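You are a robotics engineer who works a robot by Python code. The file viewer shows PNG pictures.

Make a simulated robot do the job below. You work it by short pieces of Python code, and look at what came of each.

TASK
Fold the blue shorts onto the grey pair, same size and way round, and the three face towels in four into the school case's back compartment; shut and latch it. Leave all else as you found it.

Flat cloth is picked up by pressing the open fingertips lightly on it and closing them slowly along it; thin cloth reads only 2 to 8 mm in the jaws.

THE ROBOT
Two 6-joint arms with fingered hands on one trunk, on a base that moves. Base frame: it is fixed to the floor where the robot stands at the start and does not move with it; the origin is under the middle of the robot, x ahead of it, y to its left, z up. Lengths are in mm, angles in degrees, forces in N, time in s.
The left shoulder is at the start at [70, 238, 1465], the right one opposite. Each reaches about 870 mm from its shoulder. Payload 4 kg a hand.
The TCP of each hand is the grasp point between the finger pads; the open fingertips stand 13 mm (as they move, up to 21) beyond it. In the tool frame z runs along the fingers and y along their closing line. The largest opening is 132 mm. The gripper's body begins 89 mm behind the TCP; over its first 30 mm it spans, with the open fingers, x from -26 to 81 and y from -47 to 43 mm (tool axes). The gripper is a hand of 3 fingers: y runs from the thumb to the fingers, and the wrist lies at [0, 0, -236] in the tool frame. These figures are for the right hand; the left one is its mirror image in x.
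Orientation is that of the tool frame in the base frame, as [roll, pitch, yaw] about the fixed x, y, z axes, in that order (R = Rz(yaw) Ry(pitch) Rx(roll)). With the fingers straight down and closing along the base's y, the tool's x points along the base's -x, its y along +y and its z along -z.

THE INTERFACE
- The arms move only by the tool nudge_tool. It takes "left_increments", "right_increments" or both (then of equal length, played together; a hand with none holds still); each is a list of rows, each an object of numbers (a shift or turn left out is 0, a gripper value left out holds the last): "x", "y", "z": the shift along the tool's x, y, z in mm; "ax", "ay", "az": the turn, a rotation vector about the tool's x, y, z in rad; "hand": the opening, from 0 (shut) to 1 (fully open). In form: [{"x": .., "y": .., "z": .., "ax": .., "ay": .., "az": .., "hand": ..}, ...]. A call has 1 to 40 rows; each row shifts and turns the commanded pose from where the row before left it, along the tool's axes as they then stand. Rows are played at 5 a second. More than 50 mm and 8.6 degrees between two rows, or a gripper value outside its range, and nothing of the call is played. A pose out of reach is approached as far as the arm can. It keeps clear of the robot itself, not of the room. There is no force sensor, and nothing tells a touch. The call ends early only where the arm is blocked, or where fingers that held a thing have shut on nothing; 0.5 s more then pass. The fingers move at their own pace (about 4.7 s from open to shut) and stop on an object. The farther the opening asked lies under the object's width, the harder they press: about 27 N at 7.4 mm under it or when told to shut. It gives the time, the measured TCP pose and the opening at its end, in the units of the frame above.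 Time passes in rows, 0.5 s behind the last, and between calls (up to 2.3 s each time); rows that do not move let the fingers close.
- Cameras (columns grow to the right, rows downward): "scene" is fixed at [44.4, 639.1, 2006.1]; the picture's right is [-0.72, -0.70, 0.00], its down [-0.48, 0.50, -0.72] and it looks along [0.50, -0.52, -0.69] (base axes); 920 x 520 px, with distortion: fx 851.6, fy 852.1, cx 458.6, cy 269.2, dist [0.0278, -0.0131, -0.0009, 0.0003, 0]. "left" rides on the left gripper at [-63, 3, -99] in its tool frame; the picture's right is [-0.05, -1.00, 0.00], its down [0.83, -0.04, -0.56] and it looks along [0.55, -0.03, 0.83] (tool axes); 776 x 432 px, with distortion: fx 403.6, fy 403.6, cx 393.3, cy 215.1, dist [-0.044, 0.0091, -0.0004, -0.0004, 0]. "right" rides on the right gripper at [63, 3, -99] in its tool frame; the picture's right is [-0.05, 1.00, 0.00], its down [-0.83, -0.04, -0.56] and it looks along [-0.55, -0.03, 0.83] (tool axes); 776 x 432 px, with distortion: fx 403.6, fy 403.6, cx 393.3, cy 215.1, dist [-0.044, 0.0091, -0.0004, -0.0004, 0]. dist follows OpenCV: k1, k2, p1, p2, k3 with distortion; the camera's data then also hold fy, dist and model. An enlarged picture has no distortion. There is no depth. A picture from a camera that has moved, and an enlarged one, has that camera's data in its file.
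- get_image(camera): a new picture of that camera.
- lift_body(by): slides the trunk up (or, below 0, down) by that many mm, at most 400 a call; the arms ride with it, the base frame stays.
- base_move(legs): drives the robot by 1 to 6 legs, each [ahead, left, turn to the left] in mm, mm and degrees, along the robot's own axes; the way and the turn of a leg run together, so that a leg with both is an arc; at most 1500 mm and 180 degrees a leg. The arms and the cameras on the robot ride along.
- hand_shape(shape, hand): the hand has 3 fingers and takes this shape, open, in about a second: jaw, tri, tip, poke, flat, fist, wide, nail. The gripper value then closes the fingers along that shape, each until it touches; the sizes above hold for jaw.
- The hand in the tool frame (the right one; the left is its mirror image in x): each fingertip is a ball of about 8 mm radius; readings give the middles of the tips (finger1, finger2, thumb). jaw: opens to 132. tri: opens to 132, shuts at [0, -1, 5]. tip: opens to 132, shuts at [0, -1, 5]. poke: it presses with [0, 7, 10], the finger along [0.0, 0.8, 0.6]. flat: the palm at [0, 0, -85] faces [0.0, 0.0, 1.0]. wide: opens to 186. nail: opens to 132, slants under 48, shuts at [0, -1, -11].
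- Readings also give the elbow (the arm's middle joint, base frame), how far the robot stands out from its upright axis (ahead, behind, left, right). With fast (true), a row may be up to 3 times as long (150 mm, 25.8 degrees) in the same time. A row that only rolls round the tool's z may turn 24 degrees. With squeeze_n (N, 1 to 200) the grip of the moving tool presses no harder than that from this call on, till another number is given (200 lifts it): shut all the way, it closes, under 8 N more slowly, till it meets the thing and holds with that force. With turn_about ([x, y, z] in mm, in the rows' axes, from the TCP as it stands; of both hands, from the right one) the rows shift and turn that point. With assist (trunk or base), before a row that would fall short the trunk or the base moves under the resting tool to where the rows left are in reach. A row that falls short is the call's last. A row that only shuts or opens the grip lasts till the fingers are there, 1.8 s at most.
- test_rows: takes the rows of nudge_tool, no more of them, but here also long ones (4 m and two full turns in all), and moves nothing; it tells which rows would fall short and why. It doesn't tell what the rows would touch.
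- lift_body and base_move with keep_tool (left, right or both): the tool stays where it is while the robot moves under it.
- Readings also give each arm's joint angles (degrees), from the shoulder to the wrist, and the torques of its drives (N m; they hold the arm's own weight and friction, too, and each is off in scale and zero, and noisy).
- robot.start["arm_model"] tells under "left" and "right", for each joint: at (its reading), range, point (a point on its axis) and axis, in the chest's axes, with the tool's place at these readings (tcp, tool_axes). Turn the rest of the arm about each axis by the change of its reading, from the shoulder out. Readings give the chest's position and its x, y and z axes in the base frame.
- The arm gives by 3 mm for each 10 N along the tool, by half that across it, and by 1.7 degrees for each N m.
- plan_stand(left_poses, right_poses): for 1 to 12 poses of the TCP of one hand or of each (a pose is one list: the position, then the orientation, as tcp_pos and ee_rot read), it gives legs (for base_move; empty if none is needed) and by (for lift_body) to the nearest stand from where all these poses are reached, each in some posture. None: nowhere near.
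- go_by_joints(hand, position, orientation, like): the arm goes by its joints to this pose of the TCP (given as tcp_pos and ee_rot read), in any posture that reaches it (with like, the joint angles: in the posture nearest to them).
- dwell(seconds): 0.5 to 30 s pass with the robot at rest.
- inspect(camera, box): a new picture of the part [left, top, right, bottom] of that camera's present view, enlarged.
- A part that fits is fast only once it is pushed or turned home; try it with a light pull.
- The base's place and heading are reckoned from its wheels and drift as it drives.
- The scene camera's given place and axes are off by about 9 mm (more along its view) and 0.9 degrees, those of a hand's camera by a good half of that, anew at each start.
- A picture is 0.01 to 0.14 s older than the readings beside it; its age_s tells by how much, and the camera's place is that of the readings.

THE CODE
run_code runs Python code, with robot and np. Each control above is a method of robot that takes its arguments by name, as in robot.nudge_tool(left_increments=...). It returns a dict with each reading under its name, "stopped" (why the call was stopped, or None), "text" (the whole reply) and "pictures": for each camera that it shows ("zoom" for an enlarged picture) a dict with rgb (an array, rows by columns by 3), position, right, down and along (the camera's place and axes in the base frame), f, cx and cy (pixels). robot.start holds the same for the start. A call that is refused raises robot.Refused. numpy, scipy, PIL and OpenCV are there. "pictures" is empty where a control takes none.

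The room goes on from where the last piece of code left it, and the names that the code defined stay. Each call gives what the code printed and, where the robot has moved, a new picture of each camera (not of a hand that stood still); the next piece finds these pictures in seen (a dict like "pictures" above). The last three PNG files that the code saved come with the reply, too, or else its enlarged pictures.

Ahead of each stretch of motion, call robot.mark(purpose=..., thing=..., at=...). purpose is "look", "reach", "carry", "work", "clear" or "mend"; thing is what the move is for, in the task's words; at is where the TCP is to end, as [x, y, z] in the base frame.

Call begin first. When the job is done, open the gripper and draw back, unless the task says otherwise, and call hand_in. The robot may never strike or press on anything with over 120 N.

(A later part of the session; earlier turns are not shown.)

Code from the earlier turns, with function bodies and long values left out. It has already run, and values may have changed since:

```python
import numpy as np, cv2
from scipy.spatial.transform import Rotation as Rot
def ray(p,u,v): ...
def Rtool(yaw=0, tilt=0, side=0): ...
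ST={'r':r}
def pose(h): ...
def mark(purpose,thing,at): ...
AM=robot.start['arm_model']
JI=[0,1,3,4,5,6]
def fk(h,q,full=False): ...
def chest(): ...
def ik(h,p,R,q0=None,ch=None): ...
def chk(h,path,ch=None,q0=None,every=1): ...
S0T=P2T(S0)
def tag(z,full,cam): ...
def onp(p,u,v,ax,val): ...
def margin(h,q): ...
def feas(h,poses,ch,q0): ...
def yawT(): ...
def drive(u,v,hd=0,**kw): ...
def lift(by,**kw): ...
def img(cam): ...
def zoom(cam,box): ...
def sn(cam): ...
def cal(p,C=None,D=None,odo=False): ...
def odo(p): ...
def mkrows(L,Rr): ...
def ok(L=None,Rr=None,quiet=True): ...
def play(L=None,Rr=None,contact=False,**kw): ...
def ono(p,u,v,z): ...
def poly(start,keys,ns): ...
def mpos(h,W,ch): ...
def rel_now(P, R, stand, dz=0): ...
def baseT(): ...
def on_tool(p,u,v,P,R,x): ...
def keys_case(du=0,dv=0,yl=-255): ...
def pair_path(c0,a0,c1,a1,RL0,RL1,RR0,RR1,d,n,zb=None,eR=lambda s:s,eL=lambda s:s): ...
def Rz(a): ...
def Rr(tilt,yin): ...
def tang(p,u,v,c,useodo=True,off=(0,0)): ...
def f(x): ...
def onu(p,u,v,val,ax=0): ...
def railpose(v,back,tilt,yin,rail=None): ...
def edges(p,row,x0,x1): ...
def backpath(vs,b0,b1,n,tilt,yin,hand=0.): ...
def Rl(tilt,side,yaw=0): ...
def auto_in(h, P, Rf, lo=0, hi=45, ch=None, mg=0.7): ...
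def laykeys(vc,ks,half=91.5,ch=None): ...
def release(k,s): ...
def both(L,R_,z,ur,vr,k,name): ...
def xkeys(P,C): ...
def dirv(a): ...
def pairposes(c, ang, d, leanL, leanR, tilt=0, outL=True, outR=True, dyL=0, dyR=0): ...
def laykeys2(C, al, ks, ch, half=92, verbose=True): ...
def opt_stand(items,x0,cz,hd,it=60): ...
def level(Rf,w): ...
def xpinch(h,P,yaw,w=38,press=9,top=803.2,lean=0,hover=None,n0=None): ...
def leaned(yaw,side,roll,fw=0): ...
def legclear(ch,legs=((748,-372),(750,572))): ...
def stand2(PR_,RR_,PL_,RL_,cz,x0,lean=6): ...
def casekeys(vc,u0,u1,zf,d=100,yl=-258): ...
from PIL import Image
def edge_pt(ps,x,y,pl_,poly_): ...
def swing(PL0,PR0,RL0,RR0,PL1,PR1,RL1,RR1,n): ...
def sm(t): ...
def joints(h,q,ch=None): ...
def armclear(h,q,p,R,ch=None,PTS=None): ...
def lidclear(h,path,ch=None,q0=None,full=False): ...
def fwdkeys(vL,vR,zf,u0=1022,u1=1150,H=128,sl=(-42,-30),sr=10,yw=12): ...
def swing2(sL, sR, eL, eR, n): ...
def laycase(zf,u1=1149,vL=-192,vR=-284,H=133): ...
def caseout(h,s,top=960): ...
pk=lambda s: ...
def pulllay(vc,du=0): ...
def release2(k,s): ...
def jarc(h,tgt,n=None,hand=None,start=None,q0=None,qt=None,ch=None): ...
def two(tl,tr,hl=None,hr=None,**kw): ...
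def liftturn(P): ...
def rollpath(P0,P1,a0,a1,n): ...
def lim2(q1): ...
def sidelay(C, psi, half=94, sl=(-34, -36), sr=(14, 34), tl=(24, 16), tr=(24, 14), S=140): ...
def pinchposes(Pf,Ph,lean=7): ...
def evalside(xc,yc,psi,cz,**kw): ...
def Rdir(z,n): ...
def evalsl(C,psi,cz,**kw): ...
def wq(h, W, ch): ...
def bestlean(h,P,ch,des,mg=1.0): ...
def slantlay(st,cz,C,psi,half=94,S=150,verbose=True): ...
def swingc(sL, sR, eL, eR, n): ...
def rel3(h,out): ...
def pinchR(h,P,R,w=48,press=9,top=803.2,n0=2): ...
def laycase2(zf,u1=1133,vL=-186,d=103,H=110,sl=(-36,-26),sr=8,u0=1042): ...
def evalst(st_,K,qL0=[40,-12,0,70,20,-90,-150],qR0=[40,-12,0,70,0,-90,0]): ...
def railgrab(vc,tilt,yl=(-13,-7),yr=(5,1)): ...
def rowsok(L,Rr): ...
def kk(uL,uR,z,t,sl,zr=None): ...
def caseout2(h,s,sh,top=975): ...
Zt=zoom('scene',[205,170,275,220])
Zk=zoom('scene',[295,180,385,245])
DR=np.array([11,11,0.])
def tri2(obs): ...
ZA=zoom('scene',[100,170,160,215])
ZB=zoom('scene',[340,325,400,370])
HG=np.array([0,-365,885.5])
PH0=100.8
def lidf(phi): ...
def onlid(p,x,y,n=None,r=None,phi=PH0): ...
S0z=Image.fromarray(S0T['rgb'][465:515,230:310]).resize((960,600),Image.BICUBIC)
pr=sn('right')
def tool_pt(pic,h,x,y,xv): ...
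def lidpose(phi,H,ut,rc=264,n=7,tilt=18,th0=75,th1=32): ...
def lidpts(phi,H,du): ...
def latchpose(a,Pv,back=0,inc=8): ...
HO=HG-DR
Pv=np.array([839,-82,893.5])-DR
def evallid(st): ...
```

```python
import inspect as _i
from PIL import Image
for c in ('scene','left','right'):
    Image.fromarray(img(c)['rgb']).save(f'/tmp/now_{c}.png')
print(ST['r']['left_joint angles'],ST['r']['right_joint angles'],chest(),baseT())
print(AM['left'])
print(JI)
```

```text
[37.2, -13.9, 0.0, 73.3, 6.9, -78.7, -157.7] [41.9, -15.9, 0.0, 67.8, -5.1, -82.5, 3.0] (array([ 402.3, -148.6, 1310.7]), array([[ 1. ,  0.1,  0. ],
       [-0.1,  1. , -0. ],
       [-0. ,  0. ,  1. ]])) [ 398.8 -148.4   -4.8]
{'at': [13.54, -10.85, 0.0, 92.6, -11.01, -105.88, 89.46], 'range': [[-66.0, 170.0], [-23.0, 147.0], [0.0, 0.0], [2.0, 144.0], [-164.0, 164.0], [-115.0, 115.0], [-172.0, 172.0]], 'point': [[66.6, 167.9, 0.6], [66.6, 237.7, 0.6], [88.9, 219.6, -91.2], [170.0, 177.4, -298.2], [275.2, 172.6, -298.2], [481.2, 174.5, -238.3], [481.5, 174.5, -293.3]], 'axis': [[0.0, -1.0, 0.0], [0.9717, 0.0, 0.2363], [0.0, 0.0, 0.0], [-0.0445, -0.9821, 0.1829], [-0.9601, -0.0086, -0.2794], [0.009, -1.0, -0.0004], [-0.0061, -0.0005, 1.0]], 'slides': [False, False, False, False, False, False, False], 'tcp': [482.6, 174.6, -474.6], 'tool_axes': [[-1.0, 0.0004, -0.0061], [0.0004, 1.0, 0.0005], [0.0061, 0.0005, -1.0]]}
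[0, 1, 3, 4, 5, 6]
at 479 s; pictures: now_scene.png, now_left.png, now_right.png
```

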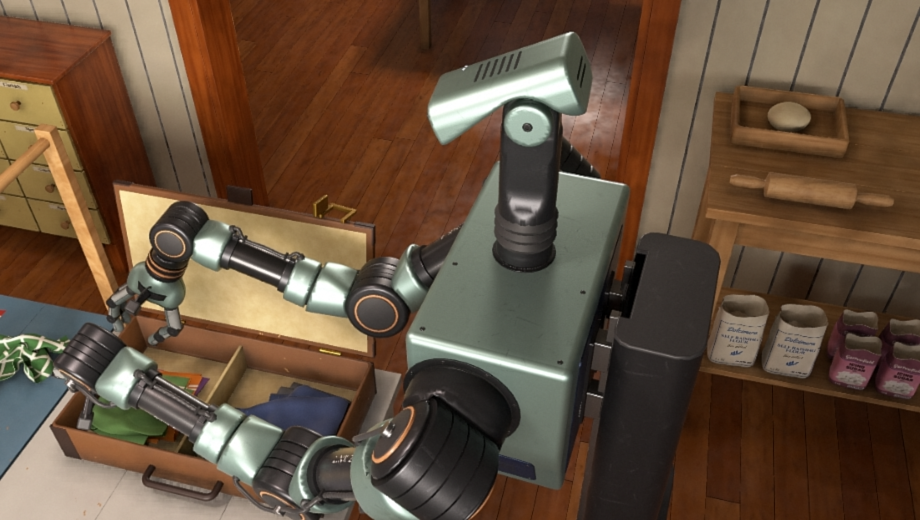

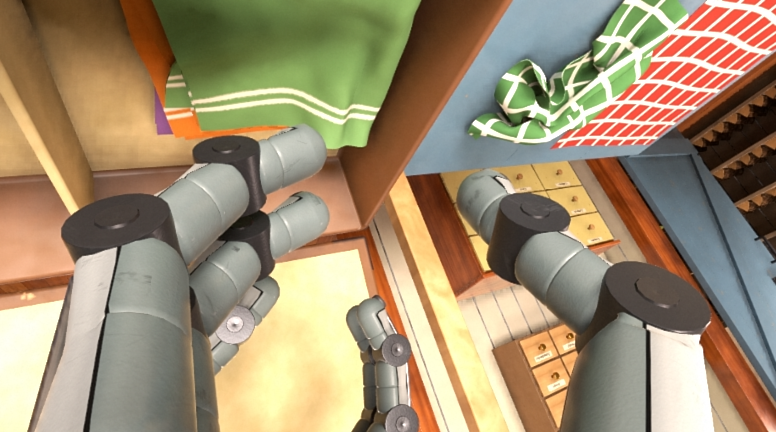

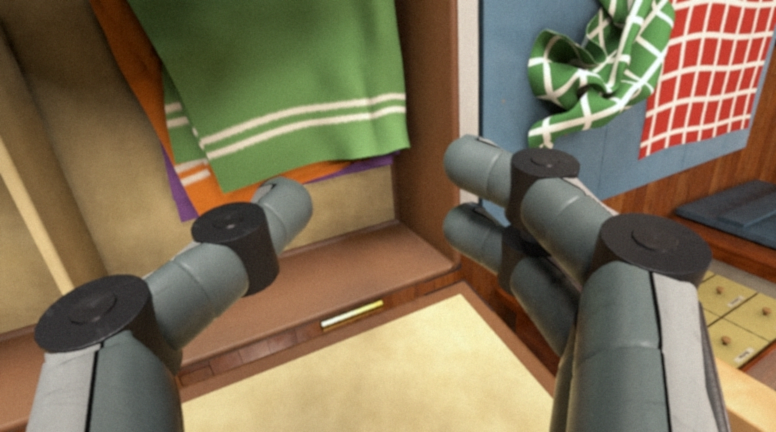

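```python
def lidpose2(phi,H,ut,t0,t1,th0,th1,rc=264,n=7):
    er,en=lidf(phi);s=phi/101;th=th1+(th0-th1)*s
    R=Rtool(-180,t1+(t0-t1)*s,th-90)
    return (H+[ut,0,0]+er*rc+en*n-R[:,2]*4.5,R)
import itertools,time
t=time.time();res=[]
for u,v,hd,z in itertools.product((300,350,400),(-260,-320,-380),(-5,-15,-25),(1340,1400,1460)):
    ch=[u+3,v,z,hd]
    if legclear(ch,((737,-383),(739,561)))<25: continue
    me,_=feas('left',[lidpose2(0,HO,966,0,22,0,30)],ch,[40,10,0,60,0,-70,-90])
    if me<2: continue
    ml,_=feas('left',[latchpose(a,Pv,b) for a,b in((0,50),(0,0),(95,0))],ch,[40,10,0,60,40,-70,0])
    best=[]
    for t0,th0 in((25,75),(35,75),(25,60),(35,60),(45,70)):
        p=lidpose2(101,HO,966,t0,22,th0,30);pre=(p[0]+lidf(101)[0]*45,p[1])
        m,q=feas('left',[pre,p],ch,[70,-10,0,70,0,-100,-90]);best.append(round(m,1))
    res.append((u,v,hd,z,round(me,1),round(ml,1),best))
print(time.time()-t)
for r in sorted(res,key=lambda r:-min(r[4],max(r[6])))[:40]: print(r)
```

```text
22.901232957839966
(300, -380, -25, 1400, np.float64(10.4), np.float64(-56.5), [np.float64(0.1), np.float64(4.4), np.float64(4.9), np.float64(8.1), np.float64(-0.8)])
(350, -380, -25, 1400, np.float64(14.5), np.float64(-36.9), [np.float64(-14.6), np.float64(-6.0), np.float64(2.3), np.float64(5.8), np.float64(-12.8)])
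(300, -320, -25, 1400, np.float64(18.6), np.float64(-31.1), [np.float64(2.3), np.float64(-4.9), np.float64(5.5), np.float64(1.9), np.float64(-12.2)])
(300, -320, -25, 1340, np.float64(18.7), np.float64(2.3), [np.float64(-6.5), np.float64(-2.9), np.float64(1.8), np.float64(4.1), np.float64(-10.4)])
(300, -380, -25, 1340, np.float64(15.7), np.float64(-25.9), [np.float64(-27.7), np.float64(0.2), np.float64(0.9), np.float64(3.5), np.float64(1.5)])
(300, -260, -25, 1340, np.float64(22.7), np.float64(9.9), [np.float64(-1.4), np.float64(-15.0), np.float64(3.4), np.float64(-5.3), np.float64(-36.8)])
(350, -380, -25, 1460, np.float64(2.7), np.float64(-70.7), [np.float64(2.1), np.float64(-5.9), np.float64(7.1), np.float64(6.9), np.float64(-10.8)])
(300, -380, -15, 1340, np.float64(18.3), np.float64(-30.4), [np.float64(-0.4), np.float64(-9.2), np.float64(2.1), np.float64(-1.0), np.float64(-26.2)])
(350, -320, -25, 1400, np.float64(17.2), np.float64(-10.5), [np.float64(-6.5), np.float64(-26.6), np.float64(1.9), np.float64(-9.1), np.float64(-44.2)])
(300, -260, -25, 1400, np.float64(23.1), np.float64(-9.3), [np.float64(-3.1), np.float64(-17.7), np.float64(1.6), np.float64(-6.9), np.float64(-38.0)])
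(350, -380, -25, 1340, np.float64(7.9), np.float64(-5.4), [np.float64(-48.4), np.float64(-9.8), np.float64(-11.9), np.float64(0.6), np.float64(-12.5)])
(350, -320, -25, 1460, np.float64(15.3), np.float64(-45.9), [np.float64(-8.2), np.float64(-25.5), np.float64(0.4), np.float64(-8.2), np.float64(-39.7)])
(300, -260, -25, 1460, np.float64(10.5), np.float64(-44.6), [np.float64(-4.1), np.float64(-16.7), np.float64(0.3), np.float64(-8.0), np.float64(-35.4)])
(300, -320, -15, 1340, np.float64(23.7), np.float64(-5.8), [np.float64(-11.9), np.float64(-39.4), np.float64(-2.2), np.float64(-16.9), np.float64(-58.1)])
(350, -380, -15, 1400, np.float64(17.6), np.float64(-39.2), [np.float64(-16.6), np.float64(-41.4), np.float64(-3.0), np.float64(-14.6), np.float64(-55.5)])
(300, -320, -15, 1400, np.float64(13.7), np.float64(-37.3), [np.float64(-15.7), np.float64(-42.2), np.float64(-3.7), np.float64(-18.5), np.float64(-59.4)])
(350, -380, -15, 1340, np.float64(23.8), np.float64(-14.5), [np.float64(-27.8), np.float64(-38.0), np.float64(-4.1), np.float64(-12.6), np.float64(-54.1)])
(350, -320, -25, 1340, np.float64(12.4), np.float64(5.9), [np.float64(-28.4), np.float64(-23.1), np.float64(-5.5), np.float64(-7.0), np.float64(-42.9)])
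(350, -260, -25, 1340, np.float64(16.3), np.float64(6.9), [np.float64(-20.5), np.float64(-49.3), np.float64(-6.2), np.float64(-30.1), np.float64(-70.7)])
(300, -380, -5, 1340, np.float64(10.9), np.float64(-41.6), [np.float64(-33.5), np.float64(-58.8), np.float64(-6.3), np.float64(-32.7), np.float64(-74.1)])
(350, -260, -25, 1400, np.float64(19.8), np.float64(8.2), [np.float64(-24.4), np.float64(-52.6), np.float64(-8.1), np.float64(-32.3), np.float64(-72.7)])
(400, -320, -25, 1460, np.float64(16.5), np.float64(-29.7), [np.float64(-32.4), np.float64(-56.8), np.float64(-9.4), np.float64(-29.7), np.float64(-69.9)])
(350, -260, -25, 1460, np.float64(20.4), np.float64(-26.9), [np.float64(-24.8), np.float64(-52.2), np.float64(-9.5), np.float64(-29.6), np.float64(-69.4)])
(400, -320, -25, 1400, np.float64(12.7), np.float64(5.0), [np.float64(-33.4), np.float64(-58.7), np.float64(-10.0), np.float64(-33.6), np.float64(-74.4)])
(400, -380, -15, 1460, np.float64(13.6), np.float64(-54.7), [np.float64(-45.7), np.float64(-67.1), np.float64(-13.4), np.float64(-36.1), np.float64(-76.1)])
(400, -380, -15, 1400, np.float64(22.2), np.float64(-19.8), [np.float64(-47.3), np.float64(-69.1), np.float64(-15.7), np.float64(-40.0), np.float64(-80.6)])
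(300, -260, -15, 1340, np.float64(26.4), np.float64(7.1), [np.float64(-37.5), np.float64(-66.4), np.float64(-17.1), np.float64(-46.3), np.float64(-87.4)])
(350, -320, -15, 1340, np.float64(25.0), np.float64(5.6), [np.float64(-43.4), np.float64(-69.9), np.float64(-18.3), np.float64(-46.1), np.float64(-87.6)])
(300, -260, -15, 1400, np.float64(18.6), np.float64(-17.7), [np.float64(-41.4), np.float64(-69.6), np.float64(-19.4), np.float64(-47.8), np.float64(-88.7)])
(350, -320, -15, 1460, np.float64(10.4), np.float64(-49.9), [np.float64(-47.6), np.float64(-72.8), np.float64(-20.4), np.float64(-45.7), np.float64(-86.1)])
(350, -320, -15, 1400, np.float64(23.1), np.float64(-15.0), [np.float64(-47.2), np.float64(-73.2), np.float64(-21.1), np.float64(-48.2), np.float64(-89.5)])
(400, -320, -25, 1340, np.float64(3.3), np.float64(3.1), [np.float64(-56.2), np.float64(-56.4), np.float64(-29.4), np.float64(-32.4), np.float64(-73.8)])
(350, -380, -5, 1340, np.float64(20.3), np.float64(-17.0), [np.float64(-61.3), np.float64(-85.3), np.float64(-32.3), np.float64(-57.7), np.float64(-99.1)])
(400, -260, -25, 1340, np.float64(10.1), np.float64(4.7), [np.float64(-62.5), np.float64(-82.4), np.float64(-32.9), np.float64(-62.0), np.float64(-103.2)])
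(400, -380, -15, 1340, np.float64(18.4), np.float64(2.7), [np.float64(-66.3), np.float64(-67.6), np.float64(-33.9), np.float64(-38.6), np.float64(-80.2)])
(400, -260, -25, 1460, np.float64(18.5), np.float64(-11.6), [np.float64(-59.2), np.float64(-86.0), np.float64(-34.5), np.float64(-60.7), np.float64(-101.2)])
(350, -380, -5, 1400, np.float64(11.3), np.float64(-48.0), [np.float64(-65.3), np.float64(-88.4), np.float64(-34.9), np.float64(-59.6), np.float64(-100.8)])
(400, -260, -25, 1400, np.float64(14.3), np.float64(10.0), [np.float64(-58.3), np.float64(-86.3), np.float64(-36.0), np.float64(-64.3), np.float64(-105.4)])
(300, -320, -5, 1340, np.float64(17.7), np.float64(-19.0), [np.float64(-64.4), np.float64(-90.9), np.float64(-39.4), np.float64(-66.9), np.float64(-108.5)])
(400, -320, -15, 1340, np.float64(18.8), np.float64(8.9), [np.float64(-81.6), np.float64(-99.0), np.float64(-48.0), np.float64(-73.8), np.float64(-115.4)])
at 479 s; pictures: none, as the robot has not moved
```

```python
t=time.time();res=[]
for u,v,hd,z in itertools.product((290,325,360),(-200,-245,-290),(-27,-34,-41),(1310,1350,1390)):
    ch=[u+3,v,z,hd]
    if legclear(ch,((737,-383),(739,561)))<25: continue
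    me,_=feas('left',[lidpose2(0,HO,966,0,22,0,30)],ch,[40,10,0,60,0,-70,-90])
    if me<2: continue
    ml,_=feas('left',[latchpose(a,Pv,b) for a,b in((0,50),(0,0),(95,0))],ch,[40,10,0,60,40,-70,0])
    if ml<2: continue
    best=[]
    for t0,th0 in((25,75),(35,75),(25,65),(35,65)):
        p=lidpose2(101,HO,966,t0,22,th0,30);pre=(p[0]+lidf(101)[0]*45,p[1])
        m,q=feas('left',[pre,p],ch,[70,-10,0,70,0,-100,-90]);best.append(float(round(m,1)))
    res.append((u,v,hd,z,float(round(me,1)),float(round(ml,1)),best))
print(time.time()-t)
for r in sorted(res,key=lambda r:-min(r[4],r[5],max(r[6])))[:25]: print(r)
```

```text
12.116244554519653
(290, -200, -34, 1390, 19.2, 8.3, [4.6, -2.5, 6.5, -0.2])
(290, -200, -34, 1350, 17.3, 4.5, [2.5, -1.4, 4.2, 0.9])
(290, -245, -27, 1350, 22.9, 9.9, [1.0, -6.6, 4.0, -4.1])
(290, -290, -34, 1350, 7.0, 4.0, [-12.8, 1.9, 0.6, 3.7])
(290, -245, -34, 1350, 11.5, 3.6, [0.2, 2.6, 2.1, 5.6])
(290, -290, -27, 1310, 17.1, 5.4, [-9.0, -0.7, 0.1, 3.1])
(325, -245, -34, 1390, 11.3, 5.9, [1.0, -6.2, 2.8, -2.4])
(290, -200, -41, 1390, 6.8, 2.7, [2.1, 6.0, 4.5, 7.9])
(325, -200, -34, 1350, 13.0, 2.8, [-0.1, -9.1, 2.5, -6.6])
(290, -245, -27, 1310, 21.0, 6.3, [0.9, -5.2, 2.2, -2.7])
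(290, -290, -27, 1350, 19.5, 4.7, [0.6, -2.3, 2.2, 1.6])
(325, -200, -34, 1390, 15.8, 6.4, [-1.4, -10.9, 1.4, -7.8])
(290, -200, -27, 1310, 22.6, 8.2, [-0.2, -16.6, 1.3, -6.6])
(325, -290, -27, 1350, 15.8, 7.1, [-5.1, -11.2, 0.3, -5.9])
(290, -200, -27, 1350, 24.0, 11.0, [-1.8, -19.0, -0.1, -9.1])
(360, -245, -34, 1390, 7.4, 4.1, [-4.7, -22.6, -0.3, -11.8])
(360, -290, -34, 1390, 2.4, 4.3, [-14.3, -9.4, -0.5, -3.6])
(325, -245, -27, 1310, 16.2, 4.0, [-4.6, -26.0, -0.6, -14.0])
(290, -200, -27, 1390, 25.8, 10.2, [-2.9, -20.8, -1.1, -10.3])
(325, -245, -27, 1350, 18.4, 7.7, [-5.3, -28.9, -2.2, -17.0])
(325, -245, -27, 1390, 20.7, 9.0, [-6.5, -30.9, -3.4, -18.5])
(325, -290, -27, 1310, 11.5, 2.6, [-23.9, -8.3, -13.2, -4.1])
(325, -200, -27, 1310, 18.4, 6.4, [-12.3, -42.2, -4.9, -31.3])
(360, -290, -27, 1390, 15.2, 7.0, [-9.7, -37.1, -4.9, -23.2])
(360, -200, -34, 1390, 12.1, 5.1, [-8.7, -37.3, -6.1, -27.2])
at 479 s; pictures: none, as the robot has not moved
```

```python
STAND=(285,-218,-32);ZS=1380;chS=[288,-220,ZS,-32]
def LP(phi,H=None,ut=966,rc=None,n=7,th=None):
    H=HO if H is None else H
    er,en=lidf(phi);s=phi/101;th=30+35*s if th is None else th
    rc=264-5*s if rc is None else rc
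    R=Rtool(-180,22+3*s,th-90)
    return (H+[ut,0,0]+er*rc+en*n-R[:,2]*4.5,R)
pre=LP(101,rc=335,n=-15,th=60)
path=[pre,LP(101,rc=305)]+[LP(f) for f in(101,90,75,60,45,30,15,0)]
q=[70,-10,0,70,0,-100,-90]
for p,f in zip(path,(101,101,101,90,75,60,45,30,15,0)):
    q,e=ik('left',p[0],p[1],q,chS);cam=p[0]+p[1]@[-63,3,-99];PT=lidpts(f,HO,-11)
    print(f,p[0],q[JI],round(e,1),round(margin('left',q),1),armclear('left',q,p[0]-p[1][:,2]*40,p[1],chS,PT),'cam',round(np.linalg.norm(PT-cam,axis=1).min()))
for a,b in((0,60),(0,0),(50,0),(100,0)):
    p=latchpose(a,Pv,b);q,e=ik('left',p[0],p[1],q,chS);print('latch',a,b,q[JI],round(e,1),round(margin('left',q),1),joints('left',q,chS)[[3,5]])
print([ (k,v) for k,v in ST['r'].items() if 'finger' in k or 'open' in k])
c,C=chest()
for qq in ([-25,3,0,125,0,-95,3],[-30,5,0,128,0,-90,60],[-35,5,0,135,0,-95,3],[-20,3,0,120,0,-105,3]):
    p,R=fk('right',np.array(qq,float));print(qq,c+C@p,(C@R)[:,2],joints('right',np.array(qq,float))[[3,5]])
```

```text
101 [ 953.1 -423.2 1220.7] [  44.8   -3.6   97.4    5.8 -104.8  -46.1] 0.0 4.6 (np.float64(140.73317442108134), 'hand80') cam 113
101 [ 953.1 -439.3 1187.3] [  43.9   -8.1   92.4   -2.2 -102.1  -49.7] 0.0 6.0 (np.float64(110.6382033685199), 'hand80') cam 81
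101 [ 953.1 -430.6 1142.1] [ 38.1  -6.9  93.3  -1.1 -97.2 -50.3] 0.0 7.8 (np.float64(79.16852098868328), 'hand80') cam 49
90 [ 953.1 -381.  1148.6] [ 33.7   2.8 102.   11.5 -99.3 -46.7] 0.0 7.4 (np.float64(79.84425190437135), 'hand80') cam 49
75 [ 953.2 -313.1 1142.1] [ 25.2  21.  109.9  32.8 -93.  -38.2] 0.0 10.5 (np.float64(80.87923851929538), 'hand80') cam 50
60 [ 953.2 -248.9 1118.2] [ 11.6  43.2 112.5  53.4 -72.8 -31.8] 0.0 14.8 (np.float64(81.98935354533839), 'hand80') cam 53
45 [ 953.2 -193.  1078.5] [ -6.3  62.8 109.4  72.1 -44.6 -35. ] 0.0 16.3 (np.float64(83.11039869185188), 'hand80') cam 57
30 [ 953.2 -149.  1025.5] [-17.9  66.8 100.9  96.4 -28.8 -58.7] 0.0 16.1 (np.float64(84.17826517861359), 'hand80') cam 55
15 [ 953.3 -120.1  962.8] [-16.1  55.9  87.2 114.4 -33.6 -87.5] 0.0 16.9 (np.float64(85.13190651232706), 'hand80') cam 54
0 [ 953.3 -108.4  894.6] [  -7.7   43.7   67.6  121.7  -44.7 -108.2] 0.0 20.1 (np.float64(85.91586080165698), 'hand80') cam 54
latch 0 60 [ -1.4  42.8  32.9 135.  -96.5 -40.9] 0.0 8.7 [[ 606.7  118.  1144.9]
 [ 828.   204.9  935.3]]
latch 0 0 [ -4.3  39.3  44.7 134.4 -87.  -36.8] 0.0 13.5 [[ 587.8  112.4 1131.1]
 [ 828.   145.5  927. ]]
latch 50 0 [ -8.8  38.5  47.9 142.  -82.4 -89.1] 0.0 10.0 [[ 569.2  119.8 1128.1]
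 [ 802.3  145.5  915. ]]
latch 100 0 [  -2.8   35.1   36.3  143.4  -90.7 -143.2] 0.0 9.3 [[ 583.    93.5 1117.4]
 [ 795.   145.5  887.6]]
[('left_fingertips', [[-11.5, 28.2, 6.3], [11.6, 28.6, 6.2], [-0.2, -29.0, 4.7]]), ('right_fingertips', [[11.2, 28.4, 5.4], [-12.0, 28.7, 6.1], [0.1, -29.5, 3.8]])]
[-25, 3, 0, 125, 0, -95, 3] [ 674.2 -429.2  798. ] [ 0.1 -0.1 -1. ] [[ 339.3 -398.7 1008.5]
 [ 654.7 -416.9 1033.2]]
[-30, 5, 0, 128, 0, -90, 60] [ 660.8 -438.2  799.6] [ 0.1 -0.1 -1. ] [[ 312.9 -407.7 1019.7]
 [ 629.3 -419.3 1033.1]]
[-35, 5, 0, 135, 0, -95, 3] [ 623.3 -431.8  821.9] [ 0.1 -0.1 -1. ] [[ 288.1 -405.6 1032.5]
 [ 603.9 -414.4 1056.8]]
[-20, 3, 0, 120, 0, -105, 3] [ 659.7 -430.6  789.8] [-0.1 -0.  -1. ] [[ 366.  -400.9 1000.2]
 [ 681.3 -420.5 1024.9]]
at 479 s; pictures: none, as the robot has not moved
```

```python
c,C=chest();hd0=yawT();ch1=[c[0],c[1],ZS,hd0];dz=ZS-c[2]
PT=lidpts(101,HO,-11)
pr=pose('right');pl=pose('left');qr=np.array(ST['r']['right_joint angles'])
for d in(0,35,70):
    print('lift',d,armclear('right',qr,pr[0]+[0,0,d],pr[1],[c[0],c[1],c[2]+d,hd0],PT))
sr=(pr[0]+[0,0,dz],pr[1]);sl=(pl[0]+[0,0,dz],pl[1])
kr=[(np.array([860,-285,1010.]),Rtool(-90,24,2)),(np.array([665,-345,935.]),Rtool(-92,14,-4))]
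Rp=poly(sr,kr,[6,6])
q=qr
for s in Rp:
    q,e=ik('right',s[0],s[1],q,ch1);print(s[0],q[JI],round(e,1),round(margin('right',q),1),armclear('right',q,s[0],s[1],ch1,PT))
qtuck=q
b=baseT()
for s in np.linspace(0,1,6):
    chs=[c[0]+(chS[0]-c[0])*s,c[1]+(chS[1]-c[1])*s,ZS,hd0+(chS[3]-hd0)*s]
    p,R=fk('right',qtuck);p=np.array(chs[:3])+Rz(chs[3])@p;R=Rz(chs[3])@R
    print(round(s,1),p,armclear('right',qtuck,p,R,chs,PT),round(legclear(chs,((737,-383),(739,561)))))
tl=rel_now(pre[0],pre[1],STAND,0);print(tl[0])
Lp=jarc('left',tl,start=sl,q0=ST['r']['left_joint angles'],ch=ch1,qt=[45,-4,0,97,6,-105,-46])
print(len(Lp));chk('left',Lp,ch1,every=2)
```

```text
lift 0 (np.float64(56.27007303620695), 'elbow')
lift 35 (np.float64(63.101518896455005), 'elbow')
lift 70 (np.float64(64.66188548000055), 'fore0.28')
[1060.5 -276.3 1038.5] [ 34.4 -18.1  78.8  -8.7 -87.    1. ] 0.0 -4.4 (np.float64(77.6030395929184), 'fore0.28')
[1020.4 -278.1 1032.8] [ 27.1 -20.9  89.2 -12.8 -90.6  -2. ] 0.0 -9.7 (np.float64(94.10115927533366), 'fore0.40')
[ 980.3 -279.8 1027.1] [ 20.5 -23.   98.  -15.3 -93.3  -5.4] 5.8 -13.1 (np.float64(93.03398596838639), 'fore0.85')
[ 940.2 -281.5 1021.4] [ 14.7 -23.  105.6 -14.7 -96.   -8.3] 19.6 -13.3 (np.float64(78.14685978974576), 'fore1.00')
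[ 900.1 -283.3 1015.7] [  8.6 -23.  112.9 -14.  -98.1 -11.1] 32.0 -13.4 (np.float64(60.234955697041556), 'fore1.00')
[ 860. -285. 1010.] [  2.2 -23.  120.  -13.2 -99.4 -13.8] 43.0 -13.5 (np.float64(47.57886777765448), 'fore1.00')
[ 827.5 -295.   997.5] [ -3.5 -23.  124.5 -13.6 -99.5 -15.6] 42.9 -13.6 (np.float64(39.14658403364564), 'fore1.00')
[ 795. -305.  985.] [ -9.4 -23.  128.6 -13.9 -98.8 -17.1] 41.9 -13.7 (np.float64(42.24112660265034), 'fore1.00')
[ 762.5 -315.   972.5] [-15.5 -23.  132.2 -14.2 -97.5 -18.5] 40.0 -14.0 (np.float64(48.14881711868183), 'fore1.00')
[ 730. -325.  960.] [-21.8 -23.  135.3 -14.3 -95.3 -19.6] 37.3 -14.3 (np.float64(55.23649910703364), 'fore1.00')
[ 697.5 -335.   947.5] [-28.3 -23.  137.7 -14.3 -92.5 -20.4] 33.7 -14.6 (np.float64(60.942391723787864), 'hand80')
[ 665. -345.  935.] [-34.9 -23.  139.6 -14.3 -88.9 -20.9] 29.3 -14.7 (np.float64(73.17007285528463), 'hand80')
0.0 [ 667.3 -367.5  929.2] (np.float64(56.10622776539695), 'hand80') 66
0.2 [ 622.5 -405.9  929.2] (np.float64(91.7471529003628), 'hand80') 98
0.4 [ 575.5 -442.1  929.2] (np.float64(141.23080855572746), 'hand80') 129
0.6 [ 526.5 -476.   929.2] (np.float64(194.71313459479), 'hand120') 152
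0.8 [ 475.8 -507.2  929.2] (np.float64(249.827989137332), 'hand120') 167
1.0 [ 423.6 -535.8  929.2] (np.float64(306.0822053951688), 'hand120') 174
[1086.7  -25.3 1220.7]
17
0 [1105.2 -154.1 1050.7] [  37.7  -13.4   73.     7.1  -79.  -153.8] err 0.0
2 [1107.9 -140.4 1068. ] [  38.4  -12.5   75.4    7.   -81.6 -143.2] err 0.0
4 [1109.9 -123.1 1090.3] [  39.3  -11.2   78.4    6.8  -84.8 -129.6] err 0.0
6 [1110.1 -103.7 1115.6] [  40.3   -9.8   82.     6.6  -88.5 -114.1] err 0.0
8 [1108.   -83.8 1141.9] [ 41.4  -8.3  85.6   6.4 -92.4 -97.8] err 0.0
10 [1103.8  -64.9 1167.2] [ 42.4  -6.9  89.3   6.2 -96.3 -81.7] err 0.0
12 [1098.   -48.1 1189.8] [ 43.4  -5.6  92.6   6.  -99.8 -67. ] err 0.0
14 [1091.8  -34.6 1208.1] [  44.2   -4.4   95.4    5.9 -102.7  -54.8] err 0.0
16 [1086.7  -25.3 1220.7] [  44.8   -3.7   97.4    5.8 -104.8  -46.1] err 0.0
at 479 s; pictures: none, as the robot has not moved
```

```python
from scipy.interpolate import PchipInterpolator
def jpath(h,qs,ch,hand=None,n=None,ease=True):
    qs=np.array(qs,float);d=np.r_[0,np.cumsum(np.linalg.norm(np.diff(qs,axis=0),axis=1))];f=PchipInterpolator(d/d[-1],qs)
    c_=np.array(ch[:3],float);C_=Rz(ch[3])
    m=n or 3
    while True:
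        P=[]
        for i in range(m+1):
            p,R=fk(h,f(sm(i/m) if ease else i/m));P.append((c_+C_@p,C_@R,hand))
        big=max(max(np.linalg.norm(b[0]-a[0])/46,np.degrees(Rot.from_matrix(a[1].T@b[1]).magnitude())/8.2) for a,b in zip(P[:-1],P[1:]))
        if big<=1 or n: return P[1:]
        m+=1
Qk=[qr,[25,-9.5,0,93,14,-89,8],[0,-8,0,122,18,-93,10],[-30,-4,0,137,14,-90,10]]
Rp=jpath('right',Qk,ch1);print(len(Rp))
q=qr
for s in Rp:
    q,e=ik('right',s[0],s[1],q,ch1);cam=s[0]+s[1]@[63,3,-99];print(s[0],q[JI],round(e,1),round(margin('right',q),1),armclear('right',q,s[0],s[1],ch1,PT),cam)
```

```text
15
[1092.4 -276.7 1047.8] [ 40.3 -14.9  70.6  -2.  -83.4   3.8] 0.0 0.5 (np.float64(57.061068923424884), 'fore0.28') [1048.1 -232.8 1147.2]
[1082.9 -279.4 1047.4] [ 38.  -13.6  74.3   1.8 -84.5   4.7] 0.0 1.1 (np.float64(49.07656775946499), 'fore0.28') [1039.1 -240.8 1149.2]
[1069.7 -282.  1046.5] [ 35.1 -12.2  78.8   5.9 -85.8   5.7] 0.0 1.6 (np.float64(43.31804973735966), 'fore0.28') [1026.2 -249.4 1150.5]
[1052.7 -284.6 1045. ] [ 31.6 -10.9  84.    9.8 -87.1   6.7] 0.0 1.8 (np.float64(34.85152025773539), 'fore0.40') [1009.1 -257.7 1150.6]
[1031.8 -287.3 1042.5] [ 27.4  -9.9  89.7  12.9 -88.4   7.6] 0.0 1.4 (np.float64(31.363140143739884), 'fore0.55') [ 988.1 -264.9 1149.1]
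[1007.6 -290.5 1039.6] [ 22.8  -9.3  96.   14.7 -89.6   8.3] 0.0 0.9 (np.float64(25.666001247956046), 'fore0.70') [ 963.4 -270.5 1146.5]
[ 978.9 -293.  1038.6] [ 17.4  -8.9 103.2  16.1 -90.8   9. ] 0.0 0.9 (np.float64(15.927357492039647), 'fore0.85') [ 934.  -274.9 1145.5]
[ 946.1 -295.5 1036.8] [ 11.6  -8.6 110.7  17.1 -92.    9.5] 0.0 1.0 (np.float64(10.97176899677644), 'fore0.85') [ 900.7 -278.8 1143.7]
[ 910.6 -298.7 1030.5] [  5.3  -8.4 117.4  17.8 -92.8   9.9] 0.0 1.3 (np.float64(6.480941531223401), 'fore1.00') [ 866.1 -282.4 1137.9]
[ 874.  -303.  1016.9] [ -1.1  -7.9 122.8  18.  -93.   10. ] 0.0 1.6 (np.float64(-1.009128351022298), 'fore1.00') [ 832.3 -286.  1125.3]
[ 836.2 -309.3  998.8] [ -7.7  -7.2 127.1  17.6 -92.8  10. ] 0.0 2.1 (np.float64(9.896393689636234), 'fore1.00') [ 798.9 -290.1 1108.5]
[ 797.9 -316.7  980.2] [-14.2  -6.4 130.7  16.9 -92.2  10. ] 0.0 2.7 (np.float64(13.751217800896754), 'hand200') [ 766.  -294.6 1091. ]
[ 761.1 -324.2  962.9] [-20.4  -5.5 133.5  15.9 -91.5  10. ] 0.0 3.3 (np.float64(17.251802795257944), 'hand160') [ 734.9 -298.8 1074.5]
[ 727.9 -330.8  948.2] [-25.7  -4.7 135.6  14.9 -90.7  10. ] 0.0 3.2 (np.float64(26.028816644636947), 'hand120') [ 707.4 -302.3 1060.2]
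[ 700.8 -336.2  937. ] [-30.  -4. 137.  14. -90.  10.] 0.0 2.5 (np.float64(39.14554676614034), 'hand80') [ 685.  -305.1 1049.1]
at 479 s; pictures: none, as the robot has not moved
```

```python
Qk=[qr,[36,-12.5,0,92,8,-96,6],[14,-8.8,0,124,18,-100,10],[-8,-8,0,138,20,-99,10],[-30,-4,0,139,14,-93,10]]
Rp=jpath('right',Qk,ch1);print(len(Rp))
q=qr
for s in Rp:
    q,e=ik('right',s[0],s[1],q,ch1);cam=s[0]+s[1]@[63,3,-99];print(s[0],q[JI],round(e,1),round(margin('right',q),1),armclear('right',q,s[0],s[1],ch1,PT),joints('right',q,ch1)[5])
qtuck=q
for s in np.linspace(0,.5,6):
    chs=[c[0]+(chS[0]-c[0])*s,c[1]+(chS[1]-c[1])*s,ZS,hd0+(chS[3]-hd0)*s]
    p,R=fk('right',qtuck);p=np.array(chs[:3])+Rz(chs[3])@p;R=Rz(chs[3])@R
    print(round(s,1),p,armclear('right',qtuck,p,R,chs,PT))
```

```text
19
[1095.8 -275.6 1061.6] [ 41.7 -15.5  70.6  -3.3 -84.6   3.3] 0.0 0.3 (np.float64(61.599795698990135), 'fore0.28') [ 985.1 -314.6 1266.7]
[1090.3 -276.9 1076.1] [ 41.2 -15.   74.1  -1.1 -87.1   3.8] 0.0 0.7 (np.float64(58.00095735550771), 'fore0.28') [ 978.4 -322.6 1279.2]
[1082.  -278.3 1090.6] [ 40.3 -14.4  78.3   1.3 -89.9   4.3] 0.0 1.0 (np.float64(53.93267269616905), 'fore0.28') [ 968.9 -331.6 1291.1]
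[1071.4 -280.1 1104.6] [ 39.  -13.7  83.    3.8 -92.6   4.9] 0.0 1.3 (np.float64(49.84190244322528), 'fore0.28') [ 956.4 -341.2 1301.8]
[1059.6 -282.6 1118.5] [ 37.3 -13.   88.2   6.3 -94.9   5.5] 0.0 1.5 (np.float64(46.50196445399693), 'fore0.28') [ 940.9 -350.9 1311.1]
[1048.  -286.2 1133.5] [ 35.3 -12.3  93.7   8.7 -96.4   6.2] 0.0 1.6 (np.float64(44.894288883467254), 'fore0.28') [ 922.4 -360.4 1319.4]
[1032.  -290.4 1143.8] [ 32.5 -11.5  99.9  11.  -97.5   7.1] 0.0 1.5 (np.float64(42.416119730964326), 'fore0.40') [ 899.6 -369.8 1322.7]
[1010.3 -294.6 1147.2] [ 28.5 -10.6 106.5  13.3 -98.5   8.1] 0.0 1.0 (np.float64(42.84016473261852), 'fore0.40') [ 872.9 -378.4 1320.3]
[ 984.5 -298.2 1144.8] [ 23.9  -9.9 113.1  15.3 -99.3   9.1] 0.0 0.5 (np.float64(45.24099074350649), 'fore0.55') [ 843.8 -385.5 1313.4]
[ 956.4 -300.8 1137.8] [ 18.7  -9.2 119.2  17.  -99.8   9.8] 0.0 0.6 (np.float64(50.67867982187812), 'fore0.70') [ 814.2 -390.7 1303.8]
[ 928.3 -302.6 1127.3] [  13.3   -8.8  124.6   18.1 -100.    10. ] 0.0 1.0 (np.float64(48.58135194578078), 'hand160') [ 786.1 -393.9 1292.5]
[ 897.3 -303.6 1114.9] [  7.3  -8.5 130.   19.  -99.9  10. ] 0.0 1.1 (np.float64(38.33556688314374), 'hand160') [ 756.1 -395.8 1280.4]
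[ 863.8 -303.8 1098.3] [  0.8  -8.4 134.7  19.6 -99.6  10. ] 0.0 1.2 (np.float64(28.388310337352138), 'hand160') [ 726.4 -396.8 1266.5]
[ 830.9 -303.6 1073.8] [ -5.7  -8.1 137.6  20.  -99.2  10. ] 0.0 1.3 (np.float64(25.177592535310865), 'hand160') [ 702.5 -397.  1248.8]
[ 799.6 -304.5 1041.3] [-11.6  -7.7 138.3  19.8 -98.6  10. ] 0.0 1.5 (np.float64(29.24367772988566), 'hand160') [ 685.4 -396.8 1226.5]
[ 769.9 -310.4 1011. ] [-17.1  -6.8 138.6  18.7 -97.3  10. ] 0.0 1.7 (np.float64(26.965924764950415), 'hand160') [ 668.5 -397.1 1206. ]
[ 741.9 -319.   984.6] [-22.1  -5.8 138.9  17.1 -95.8  10. ] 0.0 1.6 (np.float64(30.274247973044368), 'hand120') [ 651.8 -397.6 1188.5]
[ 716.2 -328.1  963. ] [-26.5  -4.8 139.   15.5 -94.3  10. ] 0.0 1.5 (np.float64(35.53506517622968), 'hand120') [ 636.4 -398.1 1174.1]
[ 694.1 -336.   946.5] [-30.  -4. 139.  14. -93.  10.] 0.0 1.5 (np.float64(44.689604523070045), 'hand80') [ 623.1 -398.5 1163. ]
0.0 [ 694.1 -336.   946.5] (np.float64(44.689604523069775), 'hand80')
0.1 [ 673.5 -356.8  946.5] (np.float64(53.06881800787259), 'hand80')
0.2 [ 652.2 -377.2  946.5] (np.float64(69.69396026731576), 'hand80')
0.3 [ 630.3 -397.   946.5] (np.float64(91.63829498179315), 'hand80')
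0.4 [ 607.8 -416.3  946.5] (np.float64(116.60778511931278), 'hand80')
0.5 [ 584.7 -435.1  946.5] (np.float64(143.33149258176036), 'hand80')
at 479 s; pictures: none, as the robot has not moved
```

```python
mark('clear','face towels',[1104,-159,1045])
lift(dz)
c,C=chest();ch1=[c[0],c[1],c[2],yawT()];print(ch1)
Qk[0]=np.array(ST['r']['right_joint angles'])
Rp=jpath('right',Qk,ch1)
tl=rel_now(pre[0],pre[1],STAND,0)
Lp=jarc('left',tl,len(Rp),36/132,qt=[45,-4,0,97,6,-105,-46])
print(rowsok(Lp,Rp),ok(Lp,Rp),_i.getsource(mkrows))
```

```text
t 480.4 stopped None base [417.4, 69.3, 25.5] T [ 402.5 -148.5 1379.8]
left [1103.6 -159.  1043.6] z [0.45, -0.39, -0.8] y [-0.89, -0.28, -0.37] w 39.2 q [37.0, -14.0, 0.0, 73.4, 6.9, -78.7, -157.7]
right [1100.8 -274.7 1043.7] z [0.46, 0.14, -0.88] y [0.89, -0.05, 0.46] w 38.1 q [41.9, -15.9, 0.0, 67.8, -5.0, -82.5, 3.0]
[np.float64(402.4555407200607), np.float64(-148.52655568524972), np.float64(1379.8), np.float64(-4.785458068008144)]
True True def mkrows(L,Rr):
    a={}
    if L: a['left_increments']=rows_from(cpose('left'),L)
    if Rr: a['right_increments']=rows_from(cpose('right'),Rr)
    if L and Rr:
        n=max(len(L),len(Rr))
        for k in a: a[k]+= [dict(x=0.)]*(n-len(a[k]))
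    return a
at 480 s; pictures: scene, right, left
```

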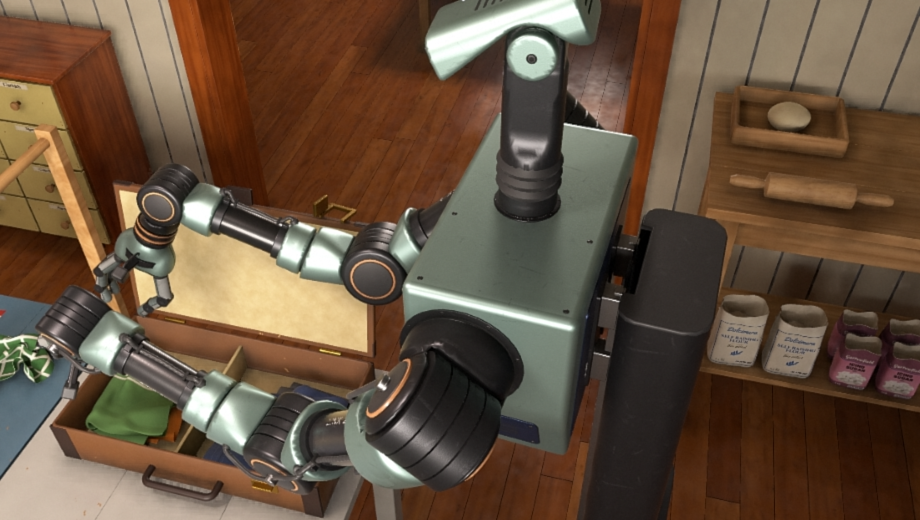

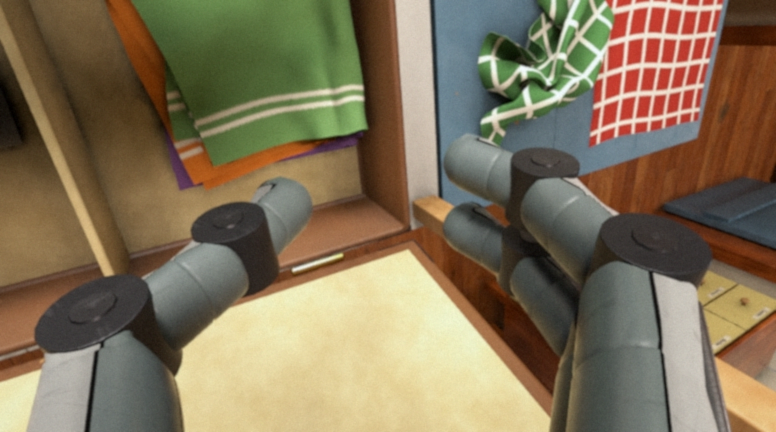

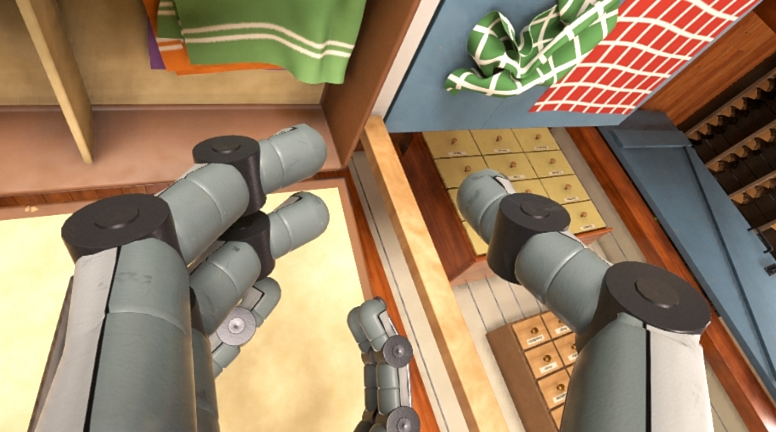

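```python
Lp=jarc('left',tl,len(Rp),None,qt=[45,-4,0,97,6,-105,-46])
assert rowsok(Lp,Rp) and ok(Lp,Rp)
mark('reach','lid of the school case',tl[0])
r=play(Lp,Rp)
```

```text
t 484.7 stopped None base [417.4, 69.3, 25.5] T [ 400.5 -148.5 1379.8]
left [1086.7  -25.8 1222.4] z [0.58, -0.2, -0.79] y [0.4, -0.77, 0.5] w 39.2 q [45.2, -4.0, 0.0, 97.7, 5.0, -105.4, -46.3]
right [ 693.9 -336.1  946.9] z [0.31, 0.26, -0.92] y [0.93, -0.29, 0.23] w 38.1 q [-30.3, -4.1, 0.0, 139.5, 14.0, -92.8, 10.0]
at 485 s; pictures: scene, right, left
```

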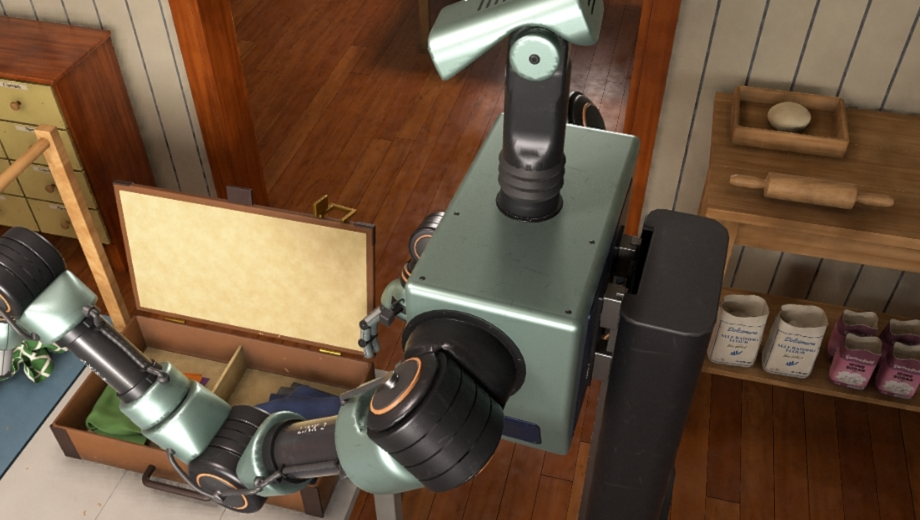

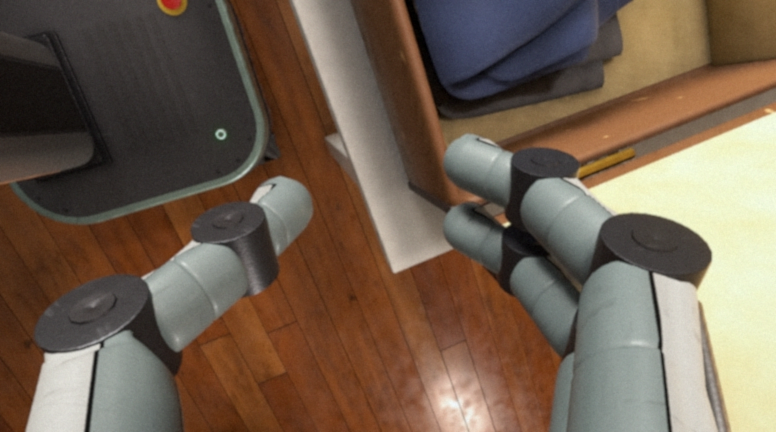

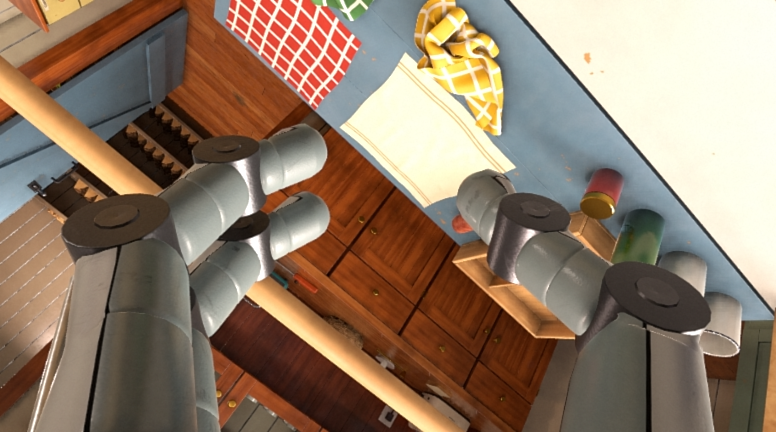

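```python
mark('reach','lid of the school case',pre[0])
r=drive(*STAND)
```

```text
t 487.1 stopped None base [354.8, -43.6, -2.1] T [ 287.1 -217.4 1379.8]
left [ 953.4 -421.9 1222.4] z [0.43, -0.45, -0.79] y [0.0, -0.87, 0.49] w 39.2 q [45.2, -4.1, 0.0, 97.7, 5.0, -105.4, -46.4]
right [ 462.5 -518.3  947.1] z [0.39, 0.09, -0.92] y [0.7, -0.68, 0.23] w 38.1 q [-30.2, -4.2, 0.0, 139.5, 13.9, -92.9, 9.9]
baseT [ 284.1 -215.5  -32. ]
at 487 s; pictures: scene, right, left
```

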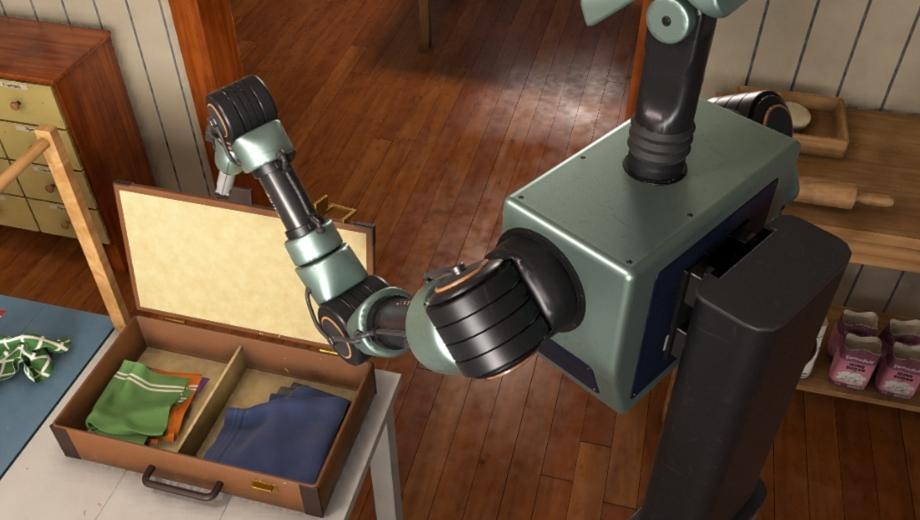

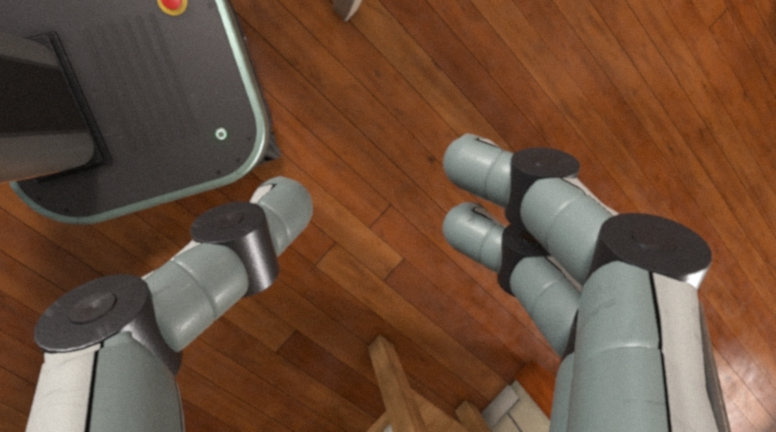

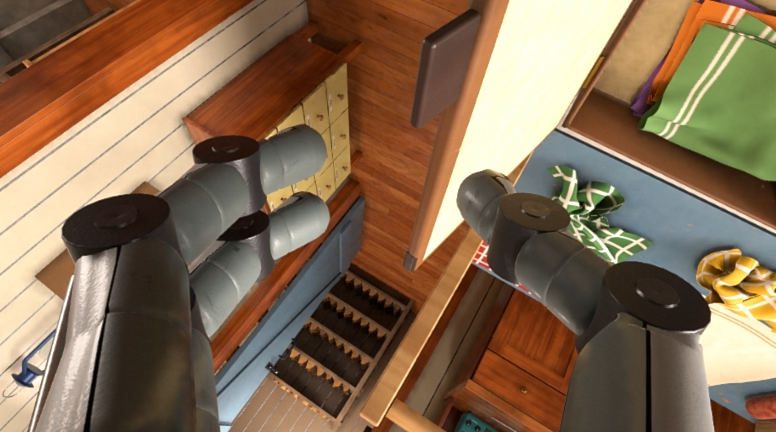

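```python
z1=zoom('scene',[40,310,400,520]);Image.fromarray(z1['rgb']).save('/tmp/z1.png')
z2=zoom('left',[330,0,650,290]);Image.fromarray(z2['rgb']).save('/tmp/z2.png');print(z2['rgb'].shape)
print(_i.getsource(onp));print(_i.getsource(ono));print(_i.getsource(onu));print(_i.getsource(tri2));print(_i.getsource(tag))
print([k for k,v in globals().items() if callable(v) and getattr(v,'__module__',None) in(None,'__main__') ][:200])
```

```text
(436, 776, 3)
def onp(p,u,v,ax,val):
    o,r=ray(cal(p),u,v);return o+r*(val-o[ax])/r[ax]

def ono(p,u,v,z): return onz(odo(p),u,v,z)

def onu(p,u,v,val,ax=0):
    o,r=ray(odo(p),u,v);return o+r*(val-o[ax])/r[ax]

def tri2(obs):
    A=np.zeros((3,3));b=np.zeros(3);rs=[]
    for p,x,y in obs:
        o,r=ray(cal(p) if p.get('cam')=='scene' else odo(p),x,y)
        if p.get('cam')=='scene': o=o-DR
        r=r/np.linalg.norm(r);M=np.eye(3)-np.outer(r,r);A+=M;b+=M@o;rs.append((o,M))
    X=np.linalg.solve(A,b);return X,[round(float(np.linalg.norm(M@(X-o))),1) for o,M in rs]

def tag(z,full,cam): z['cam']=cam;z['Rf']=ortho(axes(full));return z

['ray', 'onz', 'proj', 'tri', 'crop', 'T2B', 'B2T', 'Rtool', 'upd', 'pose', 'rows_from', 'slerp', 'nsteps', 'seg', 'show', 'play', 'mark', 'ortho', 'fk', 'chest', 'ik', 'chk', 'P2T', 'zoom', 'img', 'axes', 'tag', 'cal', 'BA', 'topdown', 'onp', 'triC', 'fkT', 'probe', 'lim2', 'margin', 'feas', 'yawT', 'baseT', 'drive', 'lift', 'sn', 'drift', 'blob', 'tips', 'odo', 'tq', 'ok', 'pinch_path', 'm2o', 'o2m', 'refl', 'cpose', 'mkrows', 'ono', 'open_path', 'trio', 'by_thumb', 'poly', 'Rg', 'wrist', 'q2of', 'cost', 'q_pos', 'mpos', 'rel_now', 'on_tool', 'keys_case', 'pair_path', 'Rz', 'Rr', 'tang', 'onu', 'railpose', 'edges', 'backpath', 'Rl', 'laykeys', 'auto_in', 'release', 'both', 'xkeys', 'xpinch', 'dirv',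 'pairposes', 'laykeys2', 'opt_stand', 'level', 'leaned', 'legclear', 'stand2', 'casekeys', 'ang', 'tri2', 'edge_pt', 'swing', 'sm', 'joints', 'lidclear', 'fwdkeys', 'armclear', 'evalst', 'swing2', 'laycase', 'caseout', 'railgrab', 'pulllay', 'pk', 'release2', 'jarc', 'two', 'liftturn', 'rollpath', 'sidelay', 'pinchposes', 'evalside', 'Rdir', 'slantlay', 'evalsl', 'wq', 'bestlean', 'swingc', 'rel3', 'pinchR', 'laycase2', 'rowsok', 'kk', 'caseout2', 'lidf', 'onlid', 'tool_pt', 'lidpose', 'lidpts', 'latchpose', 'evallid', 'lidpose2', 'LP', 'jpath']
at 487 s; pictures: z1.png, z2.png
```

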